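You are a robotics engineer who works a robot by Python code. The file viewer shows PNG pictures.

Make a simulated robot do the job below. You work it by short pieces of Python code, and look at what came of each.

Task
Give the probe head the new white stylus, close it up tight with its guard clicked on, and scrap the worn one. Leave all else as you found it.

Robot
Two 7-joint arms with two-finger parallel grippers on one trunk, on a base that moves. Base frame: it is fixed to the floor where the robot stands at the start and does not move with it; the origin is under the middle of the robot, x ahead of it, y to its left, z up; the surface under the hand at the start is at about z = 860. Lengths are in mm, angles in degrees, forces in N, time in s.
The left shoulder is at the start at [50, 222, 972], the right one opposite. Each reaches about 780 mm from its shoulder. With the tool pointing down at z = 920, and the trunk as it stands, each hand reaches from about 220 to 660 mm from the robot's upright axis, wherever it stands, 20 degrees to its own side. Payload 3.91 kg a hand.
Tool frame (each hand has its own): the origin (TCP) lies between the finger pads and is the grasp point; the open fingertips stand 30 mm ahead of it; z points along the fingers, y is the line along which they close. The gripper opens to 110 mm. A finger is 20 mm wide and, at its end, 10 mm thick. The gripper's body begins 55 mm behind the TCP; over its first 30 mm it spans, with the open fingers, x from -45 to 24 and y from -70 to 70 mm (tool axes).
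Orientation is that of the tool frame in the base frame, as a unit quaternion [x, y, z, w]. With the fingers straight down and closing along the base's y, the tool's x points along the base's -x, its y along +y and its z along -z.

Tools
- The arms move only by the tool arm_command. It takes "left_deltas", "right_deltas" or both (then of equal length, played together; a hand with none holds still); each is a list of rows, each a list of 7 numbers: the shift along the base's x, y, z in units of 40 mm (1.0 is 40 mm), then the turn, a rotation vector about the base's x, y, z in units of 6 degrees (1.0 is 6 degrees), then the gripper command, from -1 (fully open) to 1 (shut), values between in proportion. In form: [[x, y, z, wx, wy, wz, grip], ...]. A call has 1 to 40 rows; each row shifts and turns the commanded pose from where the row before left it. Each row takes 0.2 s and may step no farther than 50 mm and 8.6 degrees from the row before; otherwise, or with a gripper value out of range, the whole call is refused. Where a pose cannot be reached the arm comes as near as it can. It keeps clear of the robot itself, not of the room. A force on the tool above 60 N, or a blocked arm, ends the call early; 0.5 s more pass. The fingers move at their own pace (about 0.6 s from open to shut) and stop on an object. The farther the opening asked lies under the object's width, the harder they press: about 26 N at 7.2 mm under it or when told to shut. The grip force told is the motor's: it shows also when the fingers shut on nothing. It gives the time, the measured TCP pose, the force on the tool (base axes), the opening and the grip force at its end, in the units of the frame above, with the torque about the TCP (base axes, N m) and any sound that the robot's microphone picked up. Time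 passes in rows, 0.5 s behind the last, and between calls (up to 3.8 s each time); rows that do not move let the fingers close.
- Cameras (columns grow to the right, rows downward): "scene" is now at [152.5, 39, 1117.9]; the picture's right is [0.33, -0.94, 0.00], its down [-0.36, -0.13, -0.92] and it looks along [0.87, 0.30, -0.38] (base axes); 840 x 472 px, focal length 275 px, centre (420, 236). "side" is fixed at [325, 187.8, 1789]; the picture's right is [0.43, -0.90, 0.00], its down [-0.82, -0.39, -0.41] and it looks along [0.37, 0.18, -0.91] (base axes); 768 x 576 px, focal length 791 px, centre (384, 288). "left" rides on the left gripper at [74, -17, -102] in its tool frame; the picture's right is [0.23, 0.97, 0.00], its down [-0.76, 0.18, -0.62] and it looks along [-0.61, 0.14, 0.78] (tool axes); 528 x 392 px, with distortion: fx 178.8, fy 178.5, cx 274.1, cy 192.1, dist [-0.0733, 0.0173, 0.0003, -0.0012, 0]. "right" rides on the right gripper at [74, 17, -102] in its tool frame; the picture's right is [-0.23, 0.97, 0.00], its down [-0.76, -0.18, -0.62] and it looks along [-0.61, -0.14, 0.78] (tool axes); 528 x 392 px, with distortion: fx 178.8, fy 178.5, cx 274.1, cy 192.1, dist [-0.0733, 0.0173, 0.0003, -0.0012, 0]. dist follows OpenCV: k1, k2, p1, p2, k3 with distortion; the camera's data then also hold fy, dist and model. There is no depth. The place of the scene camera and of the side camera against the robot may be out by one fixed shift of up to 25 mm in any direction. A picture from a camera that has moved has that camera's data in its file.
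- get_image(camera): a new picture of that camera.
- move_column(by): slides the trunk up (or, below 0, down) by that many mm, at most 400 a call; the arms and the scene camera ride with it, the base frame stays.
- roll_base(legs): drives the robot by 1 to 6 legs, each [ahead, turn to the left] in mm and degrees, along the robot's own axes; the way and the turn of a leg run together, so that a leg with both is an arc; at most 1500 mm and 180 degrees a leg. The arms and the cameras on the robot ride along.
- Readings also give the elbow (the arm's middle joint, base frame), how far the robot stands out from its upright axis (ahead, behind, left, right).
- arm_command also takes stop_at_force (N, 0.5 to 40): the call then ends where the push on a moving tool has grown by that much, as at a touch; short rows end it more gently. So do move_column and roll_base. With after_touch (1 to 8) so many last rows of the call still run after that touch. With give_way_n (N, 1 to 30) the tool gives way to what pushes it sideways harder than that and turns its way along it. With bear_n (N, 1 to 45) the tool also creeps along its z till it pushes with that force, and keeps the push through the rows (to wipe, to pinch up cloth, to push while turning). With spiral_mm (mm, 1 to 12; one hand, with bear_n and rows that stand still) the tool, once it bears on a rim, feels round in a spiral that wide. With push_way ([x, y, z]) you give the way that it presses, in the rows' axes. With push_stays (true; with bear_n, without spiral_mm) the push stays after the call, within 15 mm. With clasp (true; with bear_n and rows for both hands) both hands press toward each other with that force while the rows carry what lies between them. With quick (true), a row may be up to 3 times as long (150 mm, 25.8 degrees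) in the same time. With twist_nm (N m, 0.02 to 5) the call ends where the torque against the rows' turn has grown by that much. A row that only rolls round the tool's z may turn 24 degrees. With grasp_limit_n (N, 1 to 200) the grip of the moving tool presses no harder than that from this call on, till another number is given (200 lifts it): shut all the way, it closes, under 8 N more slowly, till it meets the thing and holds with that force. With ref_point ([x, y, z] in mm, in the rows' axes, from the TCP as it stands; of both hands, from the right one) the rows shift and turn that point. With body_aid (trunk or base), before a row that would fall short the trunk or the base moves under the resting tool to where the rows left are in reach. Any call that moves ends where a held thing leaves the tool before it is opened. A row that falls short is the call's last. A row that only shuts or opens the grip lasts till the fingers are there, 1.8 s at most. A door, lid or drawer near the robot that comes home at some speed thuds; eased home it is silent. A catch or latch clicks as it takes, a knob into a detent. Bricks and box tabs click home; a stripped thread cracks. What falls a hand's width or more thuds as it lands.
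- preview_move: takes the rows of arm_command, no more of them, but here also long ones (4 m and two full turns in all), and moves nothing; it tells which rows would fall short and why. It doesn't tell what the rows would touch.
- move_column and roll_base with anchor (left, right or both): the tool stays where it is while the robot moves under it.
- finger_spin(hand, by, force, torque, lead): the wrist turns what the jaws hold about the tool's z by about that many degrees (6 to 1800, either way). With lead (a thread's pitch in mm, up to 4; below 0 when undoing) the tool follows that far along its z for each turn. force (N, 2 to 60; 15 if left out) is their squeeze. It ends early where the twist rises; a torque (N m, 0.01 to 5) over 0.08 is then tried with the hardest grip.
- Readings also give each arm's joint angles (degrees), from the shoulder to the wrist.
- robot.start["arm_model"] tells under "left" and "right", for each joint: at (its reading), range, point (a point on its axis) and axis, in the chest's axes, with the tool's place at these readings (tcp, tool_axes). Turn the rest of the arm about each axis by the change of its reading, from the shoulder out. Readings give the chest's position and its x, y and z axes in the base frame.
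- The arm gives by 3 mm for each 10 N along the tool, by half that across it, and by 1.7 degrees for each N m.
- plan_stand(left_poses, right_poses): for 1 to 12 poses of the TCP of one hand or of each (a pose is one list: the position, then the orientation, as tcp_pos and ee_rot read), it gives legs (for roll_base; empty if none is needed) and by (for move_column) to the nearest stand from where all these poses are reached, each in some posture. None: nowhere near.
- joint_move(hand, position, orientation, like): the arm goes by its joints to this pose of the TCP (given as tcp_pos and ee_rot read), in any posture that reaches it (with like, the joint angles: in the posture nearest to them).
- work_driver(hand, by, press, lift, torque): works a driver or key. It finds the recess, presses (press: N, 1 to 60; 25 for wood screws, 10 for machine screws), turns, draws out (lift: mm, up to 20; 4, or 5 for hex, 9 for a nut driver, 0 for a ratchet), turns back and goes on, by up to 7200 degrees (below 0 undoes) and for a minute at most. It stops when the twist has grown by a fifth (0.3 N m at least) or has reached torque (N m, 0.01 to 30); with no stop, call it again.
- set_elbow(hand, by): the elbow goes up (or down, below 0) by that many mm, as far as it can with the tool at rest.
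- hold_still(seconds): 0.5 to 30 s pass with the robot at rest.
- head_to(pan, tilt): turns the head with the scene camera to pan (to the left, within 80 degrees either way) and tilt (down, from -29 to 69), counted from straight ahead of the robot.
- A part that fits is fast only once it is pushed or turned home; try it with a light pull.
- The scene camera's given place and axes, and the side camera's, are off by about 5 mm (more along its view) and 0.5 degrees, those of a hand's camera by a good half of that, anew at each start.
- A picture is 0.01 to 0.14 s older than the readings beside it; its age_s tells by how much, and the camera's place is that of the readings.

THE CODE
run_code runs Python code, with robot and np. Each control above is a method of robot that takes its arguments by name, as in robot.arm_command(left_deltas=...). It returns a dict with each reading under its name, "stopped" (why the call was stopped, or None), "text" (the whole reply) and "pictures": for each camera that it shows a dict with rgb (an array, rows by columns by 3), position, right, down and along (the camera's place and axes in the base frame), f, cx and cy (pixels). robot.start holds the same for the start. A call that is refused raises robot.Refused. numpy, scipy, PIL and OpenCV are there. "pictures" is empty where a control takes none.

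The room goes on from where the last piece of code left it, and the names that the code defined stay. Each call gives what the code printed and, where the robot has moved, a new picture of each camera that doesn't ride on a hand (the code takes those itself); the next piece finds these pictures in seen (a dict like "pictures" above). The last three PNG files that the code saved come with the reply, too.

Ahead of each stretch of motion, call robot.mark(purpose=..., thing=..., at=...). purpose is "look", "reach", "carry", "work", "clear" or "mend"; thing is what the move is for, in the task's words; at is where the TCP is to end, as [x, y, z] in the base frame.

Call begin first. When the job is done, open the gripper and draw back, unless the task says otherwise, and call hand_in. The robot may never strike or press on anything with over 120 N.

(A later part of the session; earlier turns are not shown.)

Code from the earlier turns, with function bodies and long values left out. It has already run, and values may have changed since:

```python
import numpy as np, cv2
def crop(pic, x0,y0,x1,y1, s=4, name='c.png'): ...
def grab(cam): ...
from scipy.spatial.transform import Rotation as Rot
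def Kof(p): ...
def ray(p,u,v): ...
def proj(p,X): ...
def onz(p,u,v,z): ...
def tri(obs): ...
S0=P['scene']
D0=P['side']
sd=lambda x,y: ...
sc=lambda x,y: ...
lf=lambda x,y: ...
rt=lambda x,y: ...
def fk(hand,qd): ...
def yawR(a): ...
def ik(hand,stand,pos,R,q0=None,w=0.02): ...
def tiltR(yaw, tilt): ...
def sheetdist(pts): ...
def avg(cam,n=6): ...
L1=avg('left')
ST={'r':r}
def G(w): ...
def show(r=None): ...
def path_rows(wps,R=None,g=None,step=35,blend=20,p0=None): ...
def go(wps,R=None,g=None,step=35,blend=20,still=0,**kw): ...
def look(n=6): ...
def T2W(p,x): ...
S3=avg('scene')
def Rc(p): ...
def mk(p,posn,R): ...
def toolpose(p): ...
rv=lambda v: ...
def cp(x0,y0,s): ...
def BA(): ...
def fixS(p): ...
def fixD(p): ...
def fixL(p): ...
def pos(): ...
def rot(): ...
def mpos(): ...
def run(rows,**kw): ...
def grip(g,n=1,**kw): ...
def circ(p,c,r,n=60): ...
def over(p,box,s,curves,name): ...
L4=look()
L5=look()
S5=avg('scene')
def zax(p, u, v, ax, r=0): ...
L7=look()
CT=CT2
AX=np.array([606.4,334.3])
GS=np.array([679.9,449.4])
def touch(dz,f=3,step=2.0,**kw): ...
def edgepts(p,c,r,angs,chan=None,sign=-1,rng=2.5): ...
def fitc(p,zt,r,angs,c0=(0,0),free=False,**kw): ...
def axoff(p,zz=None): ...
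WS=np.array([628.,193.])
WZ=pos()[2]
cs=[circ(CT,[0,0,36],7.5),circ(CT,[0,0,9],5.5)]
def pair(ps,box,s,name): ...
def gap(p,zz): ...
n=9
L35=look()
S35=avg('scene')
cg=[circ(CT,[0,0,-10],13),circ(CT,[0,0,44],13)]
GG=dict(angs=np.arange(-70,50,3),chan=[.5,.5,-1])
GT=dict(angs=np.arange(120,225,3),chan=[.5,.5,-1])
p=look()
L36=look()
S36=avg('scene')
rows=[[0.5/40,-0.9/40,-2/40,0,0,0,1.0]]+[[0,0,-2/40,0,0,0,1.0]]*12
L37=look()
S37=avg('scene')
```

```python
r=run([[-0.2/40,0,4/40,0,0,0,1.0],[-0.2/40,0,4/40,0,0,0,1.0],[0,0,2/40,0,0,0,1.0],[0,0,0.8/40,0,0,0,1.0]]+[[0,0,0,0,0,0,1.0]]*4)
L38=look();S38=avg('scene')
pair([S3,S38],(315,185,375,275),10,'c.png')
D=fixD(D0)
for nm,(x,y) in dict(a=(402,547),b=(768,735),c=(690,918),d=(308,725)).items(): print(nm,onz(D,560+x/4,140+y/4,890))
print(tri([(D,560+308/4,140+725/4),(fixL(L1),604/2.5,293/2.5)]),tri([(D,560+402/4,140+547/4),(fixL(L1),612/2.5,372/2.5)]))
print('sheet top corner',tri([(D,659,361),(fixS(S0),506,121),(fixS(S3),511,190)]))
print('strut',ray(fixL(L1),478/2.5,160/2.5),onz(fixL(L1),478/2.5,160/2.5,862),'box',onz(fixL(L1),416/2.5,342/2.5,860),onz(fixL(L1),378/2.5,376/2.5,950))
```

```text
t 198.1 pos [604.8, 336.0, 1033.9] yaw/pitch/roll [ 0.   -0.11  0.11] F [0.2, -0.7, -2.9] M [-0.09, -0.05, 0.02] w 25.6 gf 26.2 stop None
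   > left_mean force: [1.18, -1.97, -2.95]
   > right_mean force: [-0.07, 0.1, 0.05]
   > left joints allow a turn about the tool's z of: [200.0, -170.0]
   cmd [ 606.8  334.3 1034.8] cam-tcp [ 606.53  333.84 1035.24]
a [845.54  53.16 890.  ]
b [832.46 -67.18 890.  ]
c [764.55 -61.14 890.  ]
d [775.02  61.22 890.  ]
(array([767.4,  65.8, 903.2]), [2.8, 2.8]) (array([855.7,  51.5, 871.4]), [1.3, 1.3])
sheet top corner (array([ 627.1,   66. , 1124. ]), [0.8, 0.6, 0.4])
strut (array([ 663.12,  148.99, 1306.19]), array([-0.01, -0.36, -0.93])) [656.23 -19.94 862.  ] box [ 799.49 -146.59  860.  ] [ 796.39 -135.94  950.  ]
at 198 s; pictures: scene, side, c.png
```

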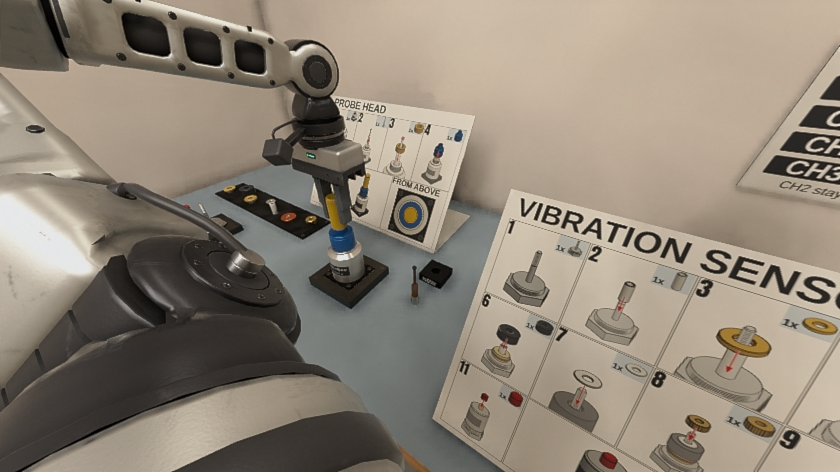

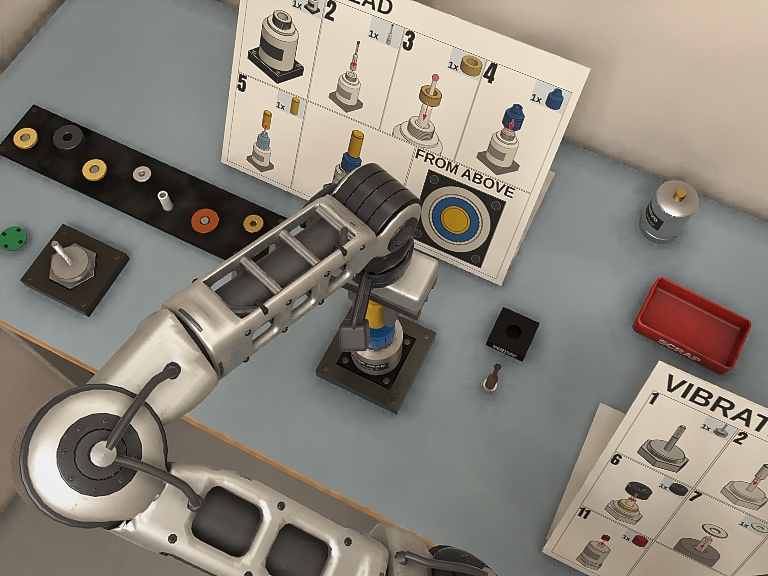

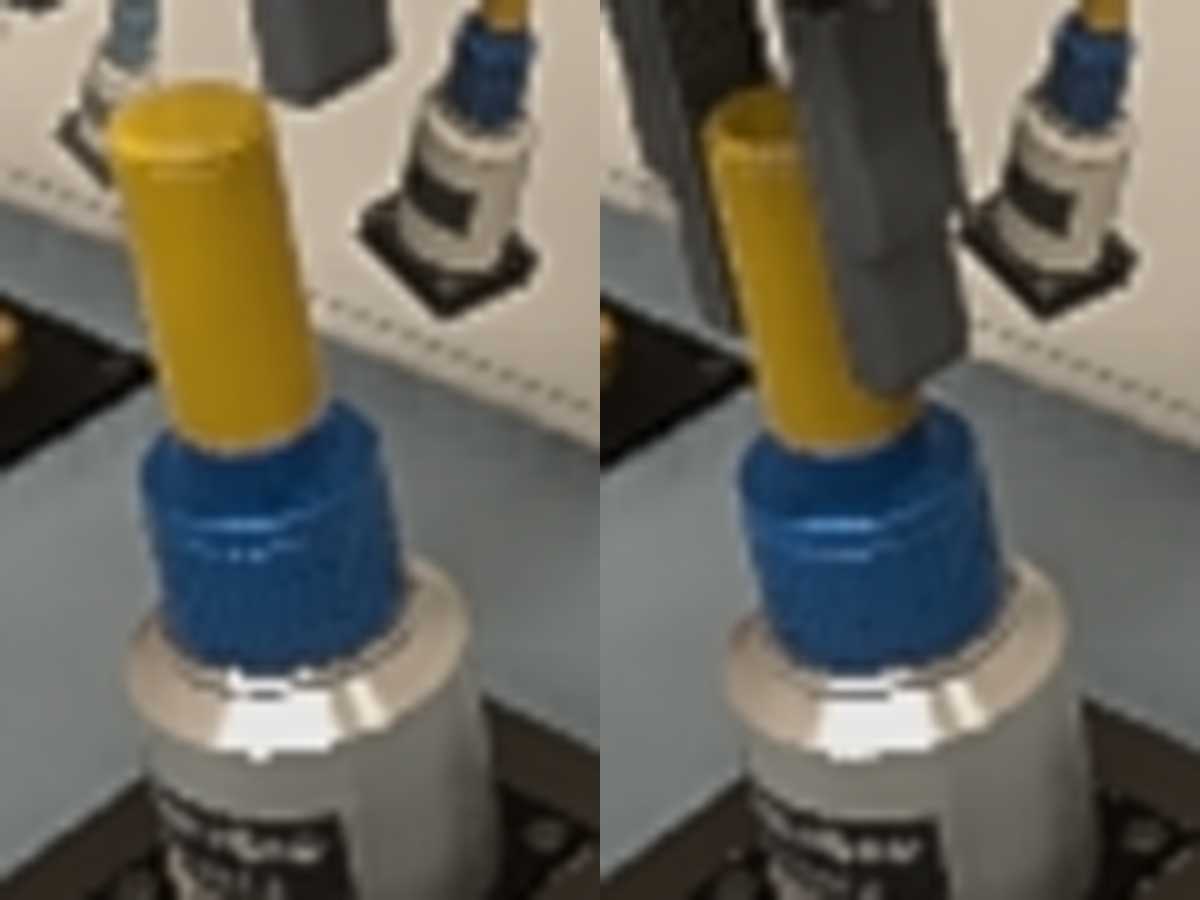

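```python
robot.mark(purpose='clear',thing='guard',at=[*AX,1120])
grip(G(44))
r=robot.move_column(by=85);ST['r']=r;show();ST['cmd'][2]+=85
robot.mark(purpose='reach',thing='worn stylus',at=[*WS,WZ+1])
rows=path_rows([[*WS,1110],[*WS,990]],blend=70,step=36)
print(robot.preview_move(left_deltas=rows)['text'])
r=run(rows);print(r['left_elbow'],r['left_joint angles'])
def clear(r):
    B=np.array(r['chest axes']).T;pts=fk('left',r['left_joint angles'])[2]@B.T+np.array(r['chest position'])
    g=np.array([*AX,1045]);dg=min(np.linalg.norm(p0+s*(p1-p0)-g) for p0,p1 in((pts[1],pts[3]),(pts[3],pts[5])) for s in np.linspace(0,1,40))
    print('   elbow',pts[3].round(),'wrist',pts[5].round(),'arm axis to guard',round(dg),'to sheet',sheetdist(pts));return dg
dg=clear(r)
if dg>165:
    r=go([[*WS,WZ+1]],step=30,still=1);clear(r)
L39=look()
over(L39,(210,110,340,230),7,cs,'b.png')
```

```text
t 198.7 pos [605.5, 336.9, 1035.2] yaw/pitch/roll [ 0.12 -0.23  0.23] F [0.3, 0.5, -0.6] M [0.02, 0.0, -0.01] w 43.6 gf 0.0 stop None
   > left_mean force: [0.0, -1.05, -1.44]
   > right_mean force: [0.05, 0.38, -0.03]
   > left joints allow a turn about the tool's z of: [200.0, -170.0]
   cmd [ 606.8  334.3 1034.8] cam-tcp [ 606.86  334.94 1036.44]
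t 200.3 pos [605.3, 335.9, 1119.7] yaw/pitch/roll [0.   0.   0.11] F [-0.3, -0.8, 0.2] M [0.01, 0.0, 0.0] w 43.6 gf 0.1 stop None
every row is in reach
t 202.6 pos [627.1, 195.1, 990.1] yaw/pitch/roll [ 0.   -0.11  0.23] F [-0.3, 0.1, 0.3] M [-0.03, 0.02, 0.03] w 43.6 gf 0.1 stop None
   > left joints allow a turn about the tool's z of: [230.0, -130.0]
   cmd [628. 193. 990.] cam-tcp [628.63 193.08 989.66]
[478.9, 396.8, 1320.7] [-11.4, 112.0, -8.7, 129.4, 94.6, -60.6, 58.7]
   elbow [ 479.  399. 1320.] wrist [ 627.  194. 1180.] arm axis to guard 191 to sheet 142
t 204.0 pos [625.1, 194.2, 912.0] yaw/pitch/roll [ 0.   -0.11  0.23] F [-0.9, -0.4, -0.6] M [0.0, 0.0, 0.02] w 43.6 gf 0.1 stop None
   > left joints allow a turn about the tool's z of: [240.0, -110.0]
   cmd [628.   193.   913.15] cam-tcp [626.51 193.   912.42]
   elbow [ 513.  391. 1280.] wrist [ 626.  193. 1103.] arm axis to guard 138 to sheet 127
at 204 s; pictures: scene, side, b.png
```

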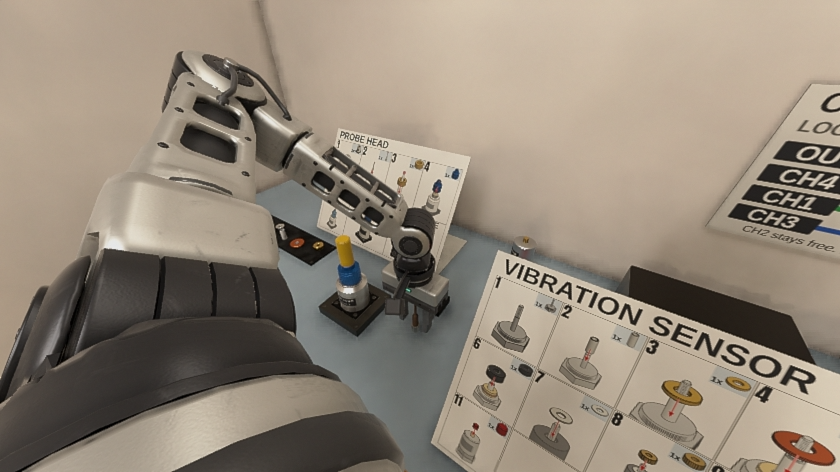

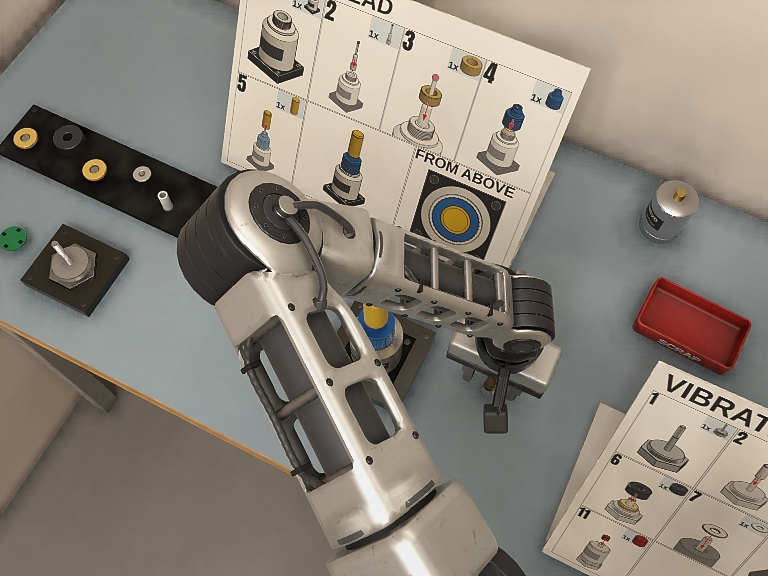

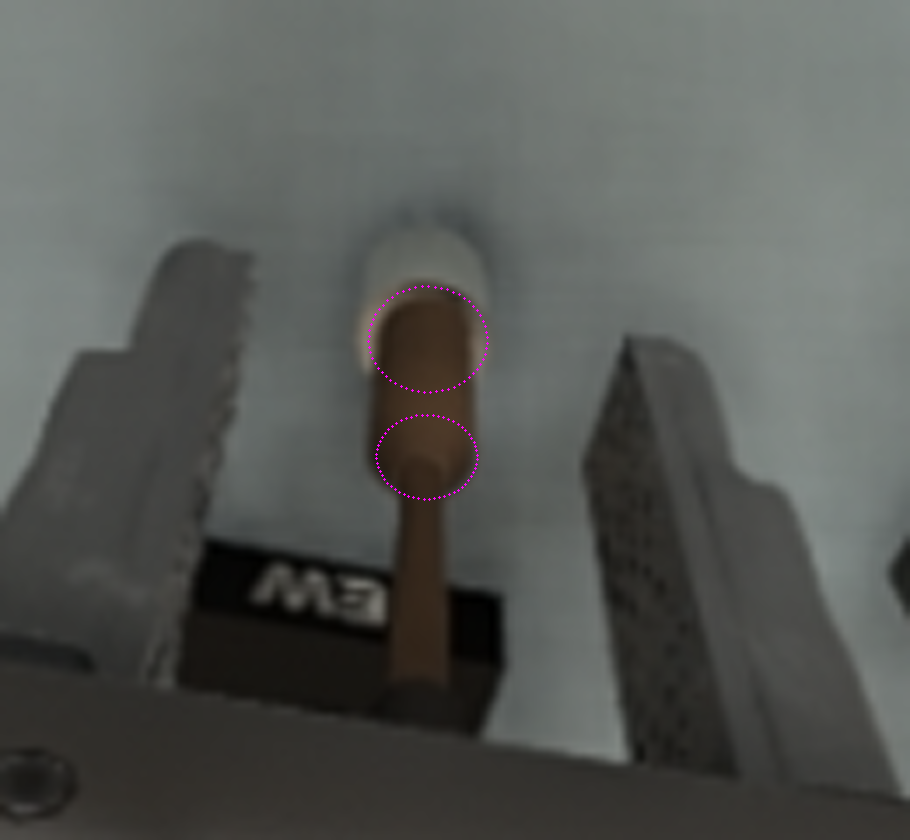

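```python
from scipy.spatial.transform import Slerp
u=np.array([0.096,0.995,0]);TR=np.array([804.4,-3.5,0])
RT=Rot.from_rotvec(np.cross([0,0,1],u)*np.radians(32))*yawR(-95.5)
zt=RT.apply([0,0,1]);print(zt)
foot=TR-41*u+[0,0,868];END=foot-52*zt;HOV=END+[0,0,45];print(END)
p0=pos()+[0.3,-0.9,0]
rows=path_rows([[*p0[:2],975],[740,165,985],[*HOV[:2],978],HOV],blend=45,step=26,p0=p0,g=1.0)
n=len(rows)-2;R_=rot();Rs=[R_,R_,R_]
for i in range(1,n+1):
    a=min(1,i/(n-1));b=np.clip((i/n-0.3)/0.7,0,1)
    Rs.append(Rot.from_rotvec(np.cross([0,0,1],u)*np.radians(32*b))*yawR(-95.5*a))
p=p0.copy();qj=ST['r']['left_joint angles']
for i,rw in enumerate(rows):
    rw[3:6]=list(map(float,np.degrees((Rs[i+1]*Rs[i].inv()).as_rotvec())/6));p=p+np.array(rw[:3])*40
    qj,e,pts=ik('left',(222.7,-39.6,-19.9,1216),p,Rs[i+1],qj)
    cam=p+Rs[i+1].apply([85,-17,-110])
    print(i,p.round(),round(np.linalg.norm(rw[3:6])*6,1),round(e,1),'elbow',pts[3].round(),'sheet',sheetdist(pts),'cam',cam.round(),round(np.linalg.norm(cam[:2]-AX)))
print(robot.preview_move(left_deltas=rows+[[0,0,-45/40,0,0,0,1.0]])['text'])
```

```text
[-0.05 -0.53 -0.85]
[803.11 -16.88 912.1 ]
0 [628. 192. 922.] 0.0 0.0 elbow [ 510.  392. 1283.] sheet 126 cam [ 543.  175. 1032.] 171
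1 [628. 192. 940.] 0.0 0.0 elbow [ 501.  396. 1289.] sheet 127 cam [ 543.  175. 1050.] 171
2 [634. 191. 963.] 6.8 0.0 elbow [ 494.  397. 1298.] sheet 130 cam [ 548.  184. 1073.] 161
3 [654. 186. 975.] 6.8 0.0 elbow [ 504.  388. 1307.] sheet 131 cam [ 567.  189. 1085.] 150
4 [677. 180. 979.] 6.8 0.0 elbow [ 519.  374. 1315.] sheet 134 cam [ 591.  194. 1089.] 141
5 [700. 174. 981.] 6.8 0.0 elbow [ 534.  359. 1319.] sheet 140 cam [ 617.  198. 1091.] 136
6 [723. 165. 983.] 7.0 0.0 elbow [ 547.  347. 1317.] sheet 150 cam [ 643.  201. 1092.] 138
7 [741. 149. 984.] 7.5 0.0 elbow [ 558.  338. 1312.] sheet 159 cam [ 666.  200. 1091.] 147
8 [753. 128. 984.] 7.5 0.0 elbow [ 569.  327. 1307.] sheet 161 cam [ 684.  193. 1087.] 161
9 [761. 105. 983.] 7.5 0.0 elbow [ 579.  317. 1302.] sheet 161 cam [ 700.  184. 1081.] 177
10 [769.  82. 982.] 7.5 0.0 elbow [ 588.  307. 1295.] sheet 160 cam [ 716.  173. 1074.] 195
11 [777.  59. 981.] 7.5 0.0 elbow [ 597.  296. 1287.] sheet 158 cam [ 732.  160. 1067.] 215
12 [785.  36. 980.] 7.5 0.0 elbow [ 605.  279. 1289.] sheet 157 cam [ 750.  147. 1059.] 236
13 [793.  13. 979.] 7.5 0.0 elbow [ 614.  256. 1295.] sheet 155 cam [ 767.  131. 1050.] 259
14 [800.  -9. 975.] 7.5 0.0 elbow [ 621.  228. 1301.] sheet 152 cam [ 785.  115. 1038.] 283
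15 [803. -17. 963.] 7.5 4.4 elbow [ 623.  216. 1303.] sheet 148 cam [ 798.  112. 1018.] 294
16 [803. -17. 957.] 3.0 13.9 elbow [ 621.  229. 1301.] sheet 146 cam [ 799.  115. 1005.] 292
left hand would fall short: row 17, 18 (row 17: joint 1, 2, 5 at its end (1 is at the shoulder); short by 7.0 mm and 3.0 degrees; another posture of the arm reaches the last pose; with body_aid the robot looks for a place from which the rows are in reach)
at 204 s; pictures: scene, side
```

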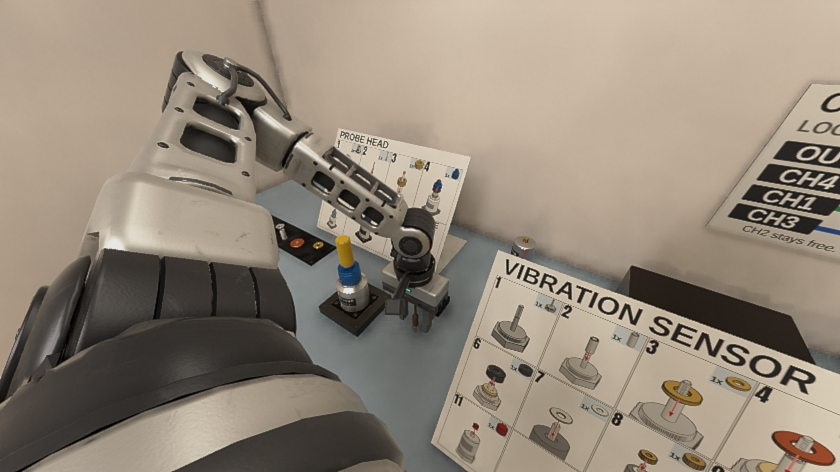

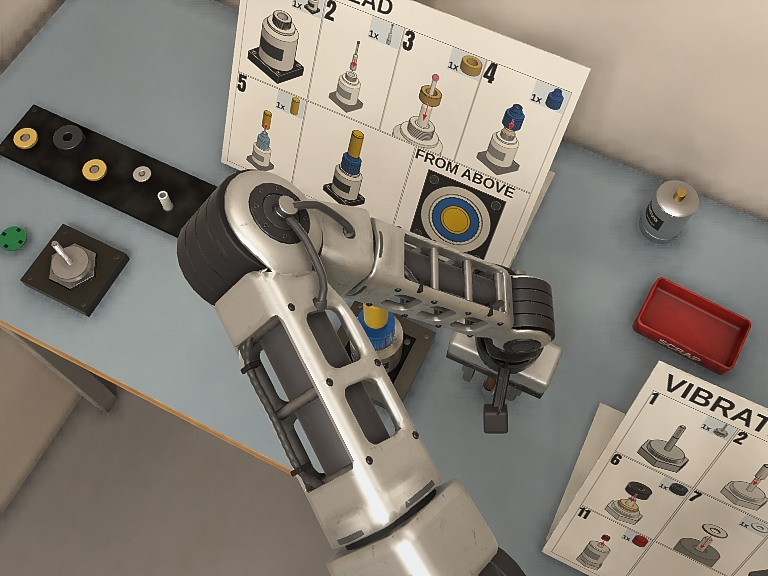

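```python
def plan(tilt,fy=-41,side=0,via=[740,165,985],yaw=-95.5):
    ax=np.cross([0,0,1],u)*tilt+u*side
    RT=Rot.from_rotvec(np.radians(ax))*yawR(yaw);zt=RT.apply([0,0,1])
    END=TR+fy*u+[0,0,868]-52*zt;HOV=END+[0,0,45]
    rows=path_rows([[*p0[:2],975],via,[*HOV[:2],HOV[2]+20],HOV],blend=45,step=26,p0=p0,g=1.0)
    n=len(rows)-2;Rs=[rot()]*3
    for i in range(1,n+1):
        a=min(1,i/(n-1));b=np.clip((i/n-0.3)/0.7,0,1)
        Rs.append(Rot.from_rotvec(np.radians(ax*b))*yawR(yaw*a))
    for i,rw in enumerate(rows): rw[3:6]=list(map(float,np.degrees((Rs[i+1]*Rs[i].inv()).as_rotvec())/6))
    return rows,END,RT
print(ST['r']['left_joint angles'])
for kw in (dict(tilt=26),dict(tilt=26,side=8),dict(tilt=32,side=10),dict(tilt=32,side=-10),dict(tilt=20),dict(tilt=0,fy=0)):
    rows,END,RT=plan(**kw)
    print(kw,robot.preview_move(left_deltas=rows+[[0,0,-12/40,0,0,0,1.0]]*4)['text'][:170])
rows,END,RT=plan(32)
for q0 in ([-60,130,50,80,130,-40,-30],[74,42,-69,81,77,-98,-30],[20,60,-20,81,77,-60,-30],[-20,60,20,81,77,-60,-30]):
    qj,e,pts=ik('left',(222.7,-39.6,-19.9,1216),END,RT,q0);print(qj.round(),round(e,1),pts[3].round(),sheetdist(pts))
```

```text
[-38.5, 108.7, 4.1, 125.2, 81.0, -52.5, 65.4]
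{'tilt': 26} left hand would fall short: row 16, 18, 19, 20, 21 (row 16: joint 1, 2 at its end (1 is at the shoulder); short by 4.0 mm and 1.0 degrees; another posture of the arm reac
{'tilt': 26, 'side': 8} left hand would fall short: row 15, 16, 17, 18, 19, 20, 21 (row 15: joint 1, 2 at its end (1 is at the shoulder); short by 17.0 mm and 5.0 degrees; another posture of the
{'tilt': 32, 'side': 10} left hand would fall short: row 15, 16, 17, 18, 19, 20, 21 (row 15: joint 1, 2 at its end (1 is at the shoulder); short by 19.0 mm and 6.0 degrees; another posture of the
{'tilt': 32, 'side': -10} left hand would fall short: row 18, 19, 20 (row 18: joint 1, 5 at its end (1 is at the shoulder); short by 9.0 mm and 0.0 degrees; another posture of the arm reaches the 
{'tilt': 20} left hand would fall short: row 16, 18, 19, 20, 21 (row 16: joint 1, 2 at its end (1 is at the shoulder); short by 14.0 mm and 7.0 degrees; another posture of the arm rea
{'tilt': 0, 'fy': 0} left hand would fall short: row 14, 15, 17, 18, 19, 20 (row 14: joint 1, 2 at its end (1 is at the shoulder); short by 14.0 mm and 4.0 degrees; another posture of the arm
[-66. 145.  25.  86. 164. -30. -82.] 42.3 [ 622.  225. 1301.] 128
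[ 54.  43. -57.  73.  90. -70. -58.] 0.0 [ 590.  267. 1090.] 135
[ 44.  36. -37.  73.  77. -80. -59.] 0.0 [ 575.  245. 1049.] 129
[ 39.  28. -21.  73.  64. -89. -62.] 0.0 [ 562.  215. 1020.] 117
at 204 s; pictures: scene, side
```

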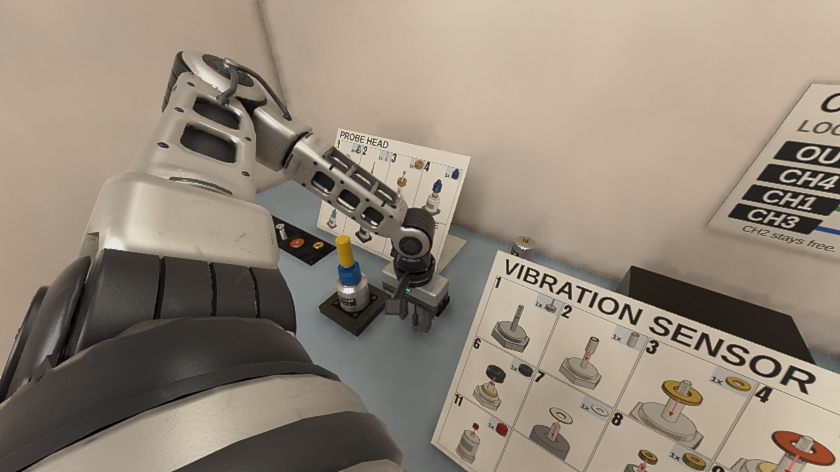

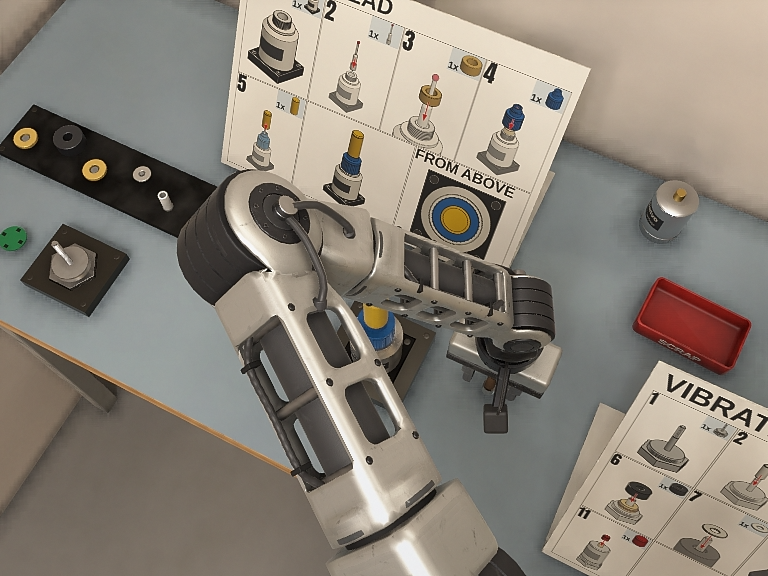

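```python
ax=np.cross([0,0,1],u)*31+u*(-3)
RT=Rot.from_rotvec(np.radians(ax))*yawR(-90);zt=RT.apply([0,0,1])
END=TR-40*u+[3,0,868]-52*zt;HOV=END+[0,0,75]
rows=path_rows([[*p0[:2],980],[740,165,995],HOV],blend=45,step=25,p0=p0,g=1.0)
n=len(rows)-2;Rs=[rot()]*3
for i in range(1,n+1):
    a=i/n;b=np.clip((i/n-0.2)/0.7,0,1)
    Rs.append(Rot.from_rotvec(np.radians(ax*b))*yawR(-90*a))
for i,rw in enumerate(rows): rw[3:6]=list(map(float,np.degrees((Rs[i+1]*Rs[i].inv()).as_rotvec())/6))
t=robot.preview_move(left_deltas=rows)['text'];print(t,END)
if t.startswith('every row'):
    run([[0.3/40,-0.9/40,0,0,0,0,G(26)],[0,0,0,0,0,0,1.0]])
    assert 9<ST['r']['left_width']<12.5
    robot.mark(purpose='carry',thing='worn stylus to the scrap tray',at=list(map(float,END)))
    r=run(rows);clear(r);print(r['left_joint angles'])
    L40=look();D40=avg('side')
    crop(L40,130,40,420,260,4,'a.png');crop(D40,560,180,768,420,5,'b.png')
```

```text
every row is in reach [803.55 -16.41 912.51]
t 205.1 pos [627.3, 193.1, 912.8] yaw/pitch/roll [ 0.11 -0.11  0.23] F [0.1, 0.3, -0.5] M [-0.01, -0.02, -0.01] w 10.5 gf 25.7 stop None
   > left joints allow a turn about the tool's z of: [240.0, -110.0]
   cmd [628.3  192.1  913.15] cam-tcp [628.17 191.44 913.99]
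t 208.9 pos [801.5, -14.0, 987.0] yaw/pitch/roll [-90.02  -0.08 -31.41] F [0.0, 0.3, -0.8] M [-0.03, -0.01, 0.01] w 10.5 gf 26.0 stop None
   > left joints allow a turn about the tool's z of: [100.0, -240.0]
   cmd [803.55 -16.41 987.51] cam-tcp [802.35 -17.71 987.59]
   elbow [ 616.  251. 1295.] wrist [ 802.   83. 1150.] arm axis to guard 254 to sheet 154
[-66.7, 139.2, 37.7, 82.8, 150.1, -39.6, -67.1]
at 209 s; pictures: scene, side, a.png, b.png
```

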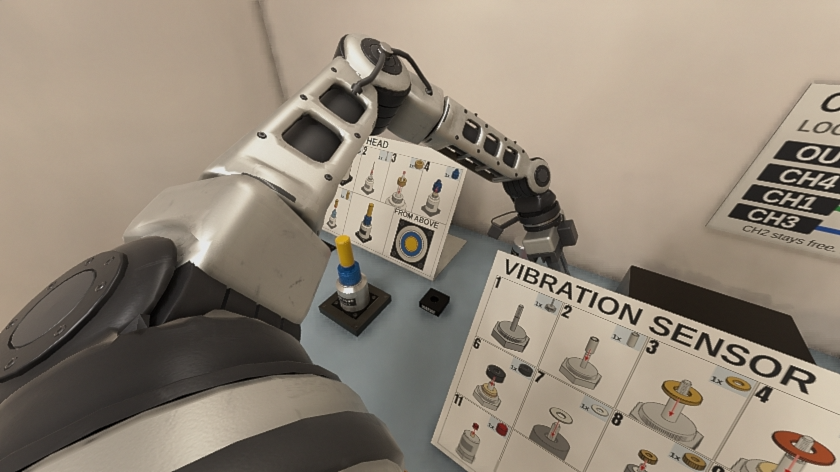

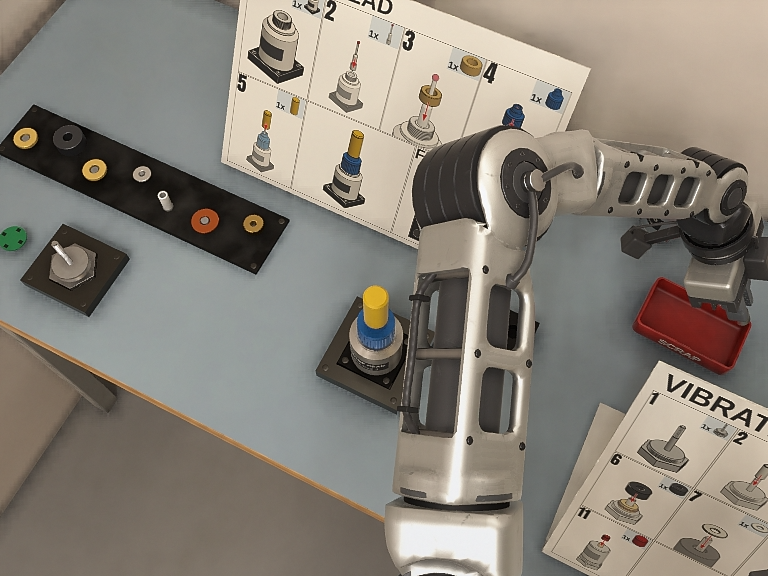

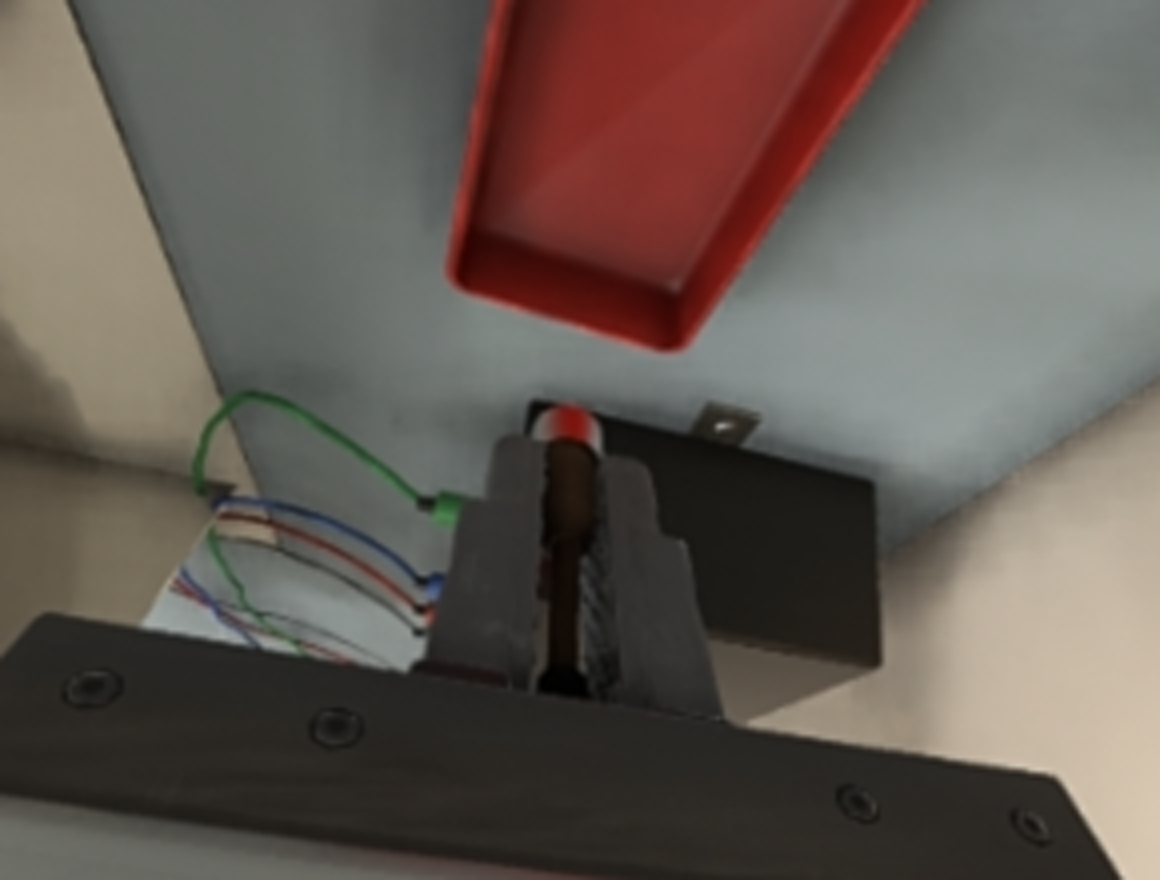

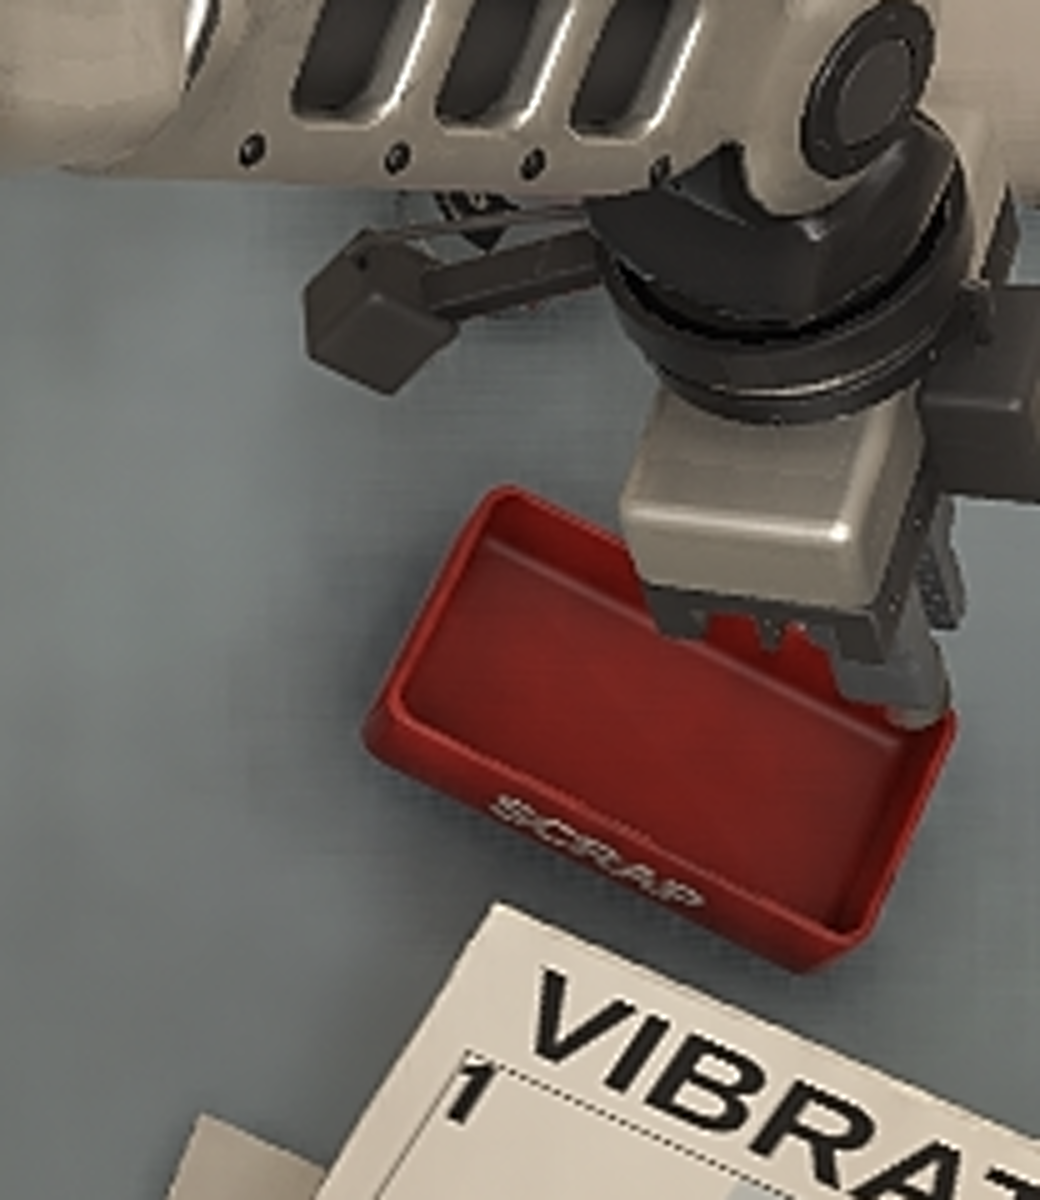

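```python
Lx=fixL(L40);c4=cp(130,40,4)
c_,_=tri([(Lx,*c4(448,284)),(D,560+690/4,140+918/4)]);b_,_=tri([(Lx,*c4(682,353)),(D,560+768/4,140+735/4)])
f1=onz(Lx,*c4(478,230),862);f2=onz(Lx,*c4(679,294),862)
t,Rt=toolpose(L40);ft=t+Rt@[0,0,52];print(c_,b_,f1,f2,'foot',ft,'tips',t+Rt@[-10,0,30],t+Rt@[10,0,30])
ok=ft[1]-max(f1[1],f2[1])>11 and abs(ft[0]-(f1[0]+f2[0])/2)<7
print(ok)
if ok:
    r=robot.move_column(by=-74);ST['r']=r;show();ST['cmd'][2]-=74;clear(r)
    L41=look();D41=avg('side')
    crop(L41,130,20,420,260,4,'a.png');crop(D41,560,200,768,420,4,'b.png')
```

```text
[765.2 -61.5 888. ] [836.5 -69.  885. ] [769.51 -63.84 862.  ] [835.16 -69.33 862.  ] foot [802.48 -44.79 943.2 ] tips [802.42 -41.87 967.19] [802.42 -24.8  956.78]
True
t 210.4 pos [802.2, -14.5, 915.4] yaw/pitch/roll [-89.89  -0.2  -31.49] F [-0.2, 0.5, 0.0] M [-0.02, -0.02, -0.02] w 10.5 gf 26.2 stop None
   elbow [ 617.  249. 1223.] wrist [ 803.   84. 1077.] arm axis to guard 195 to sheet 130
at 210 s; pictures: scene, side, a.png, b.png
```

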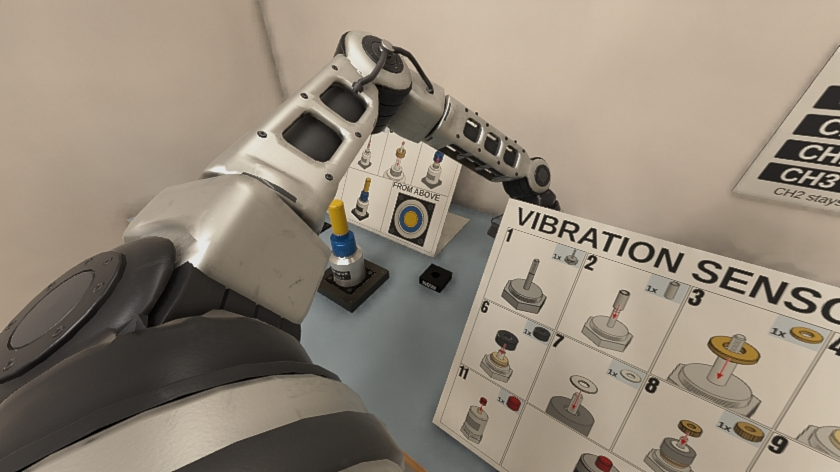

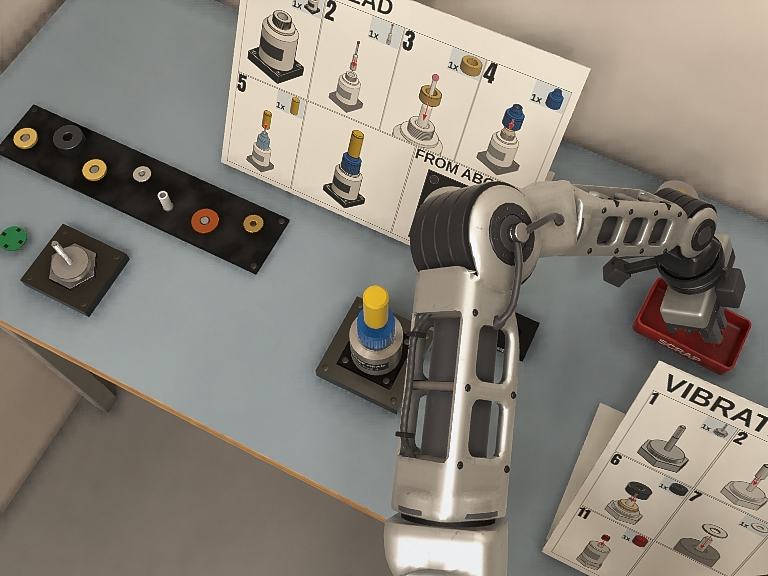

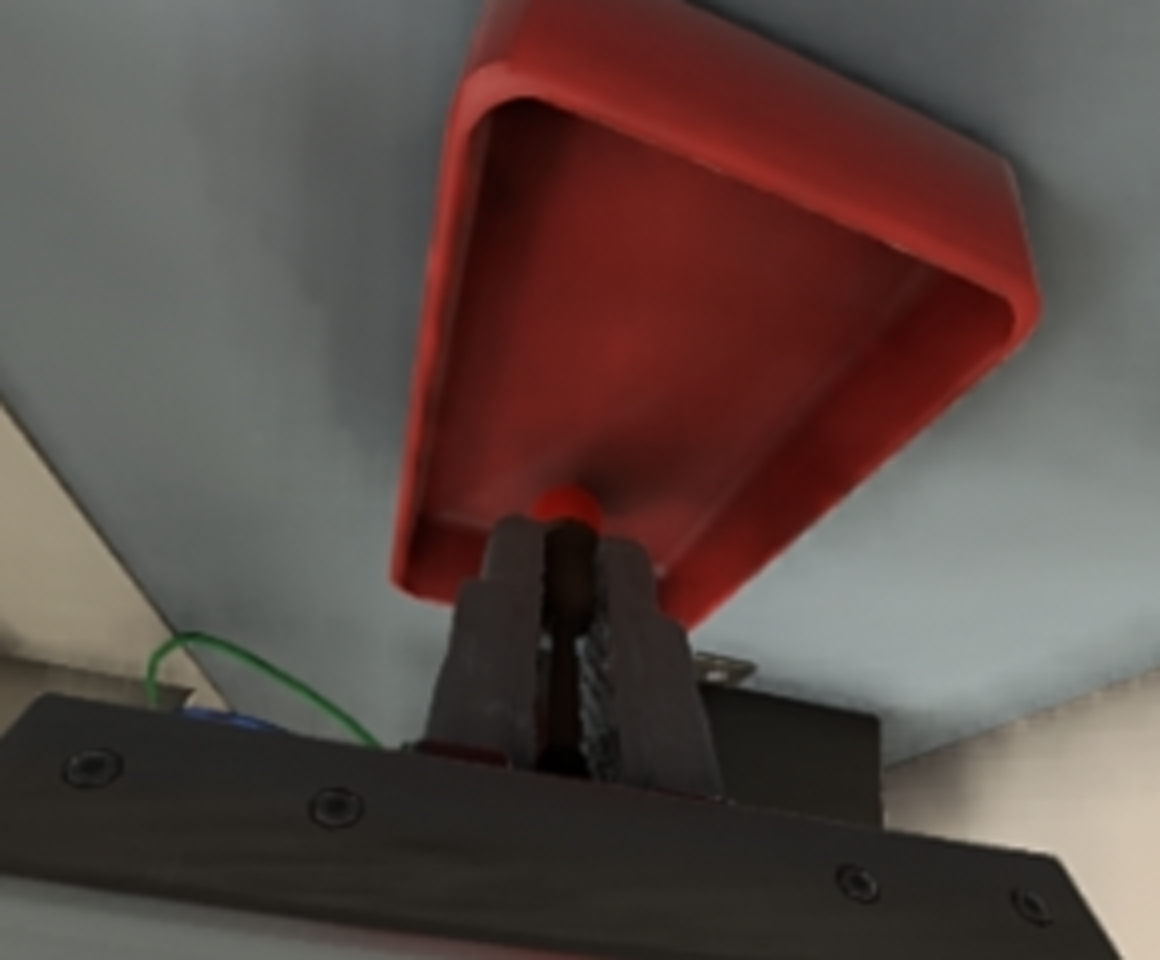

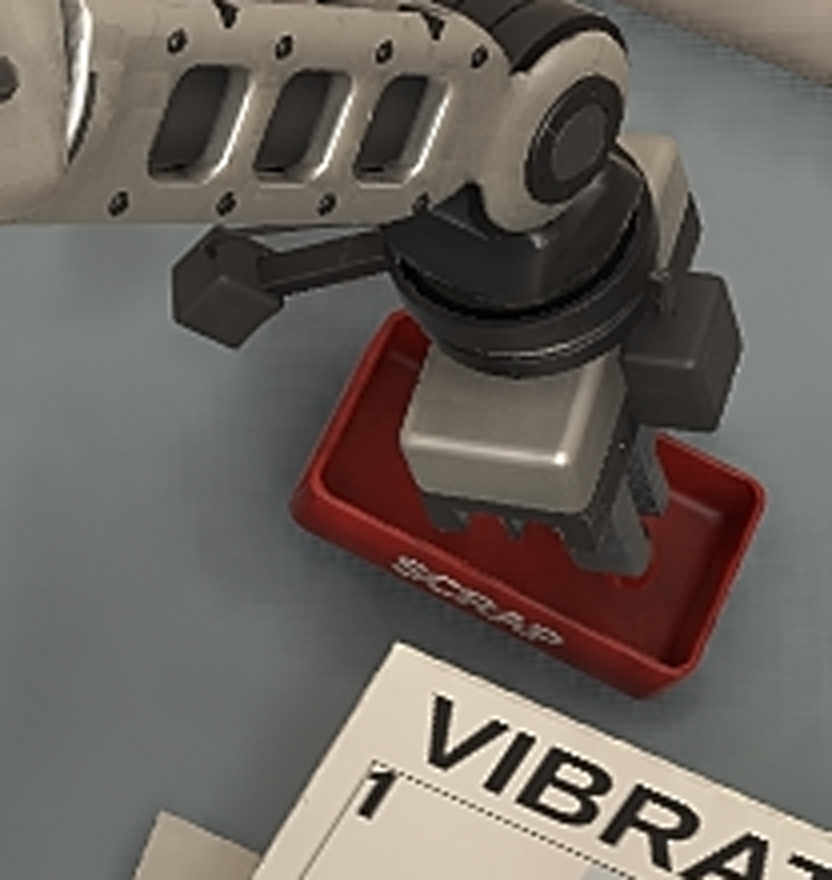

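```python
robot.mark(purpose='clear',thing='worn stylus in the scrap tray',at=[745,150,1130])
grip(G(28),n=2)
L42=look();crop(L42,130,20,420,260,3,'a.png')
rows=path_rows([pos()+[0,25,85],[745,150,1130]],yawR(-60),blend=50,step=32)
for rw in rows[5:]: rw[6]=-1.0
t=robot.preview_move(left_deltas=rows)['text'];print(t)
if t.startswith('every row'):
    r=run(rows);clear(r)
D43=avg('side');S43=avg('scene');L43=look()
pair([D0,D43],(600,170,768,390),4,'b.png')
crop(S43,290,170,410,330,6,'c.png')
```

```text
t 211.1 pos [802.4, -14.7, 915.4] yaw/pitch/roll [-89.74   0.01 -30.92] F [0.7, 0.2, 0.5] M [0.0, 0.02, 0.03] w 27.7 gf 0.0 stop None
   > left_mean force: [0.06, 0.16, -0.1]
   > right_mean force: [0.11, -0.13, 0.21]
   > left joints allow a turn about the tool's z of: [100.0, -240.0]
   cmd [803.55 -16.41 913.51] cam-tcp [803.37 -16.68 914.53]
every row is in reach
t 213.8 pos [743.5, 151.6, 1130.4] yaw/pitch/roll [-60.    -0.16   0.04] F [0.4, 0.4, 0.2] M [0.0, -0.01, -0.01] w 109.9 gf 0.2 stop None
   > left joints allow a turn about the tool's z of: [160.0, -200.0]
   cmd [ 745.  150. 1130.] cam-tcp [ 744.01  150.23 1130.7 ]
   elbow [ 511.  320. 1326.] wrist [ 744.  150. 1320.] arm axis to guard 275 to sheet 244
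at 214 s; pictures: scene, side, a.png, b.png, c.png
```

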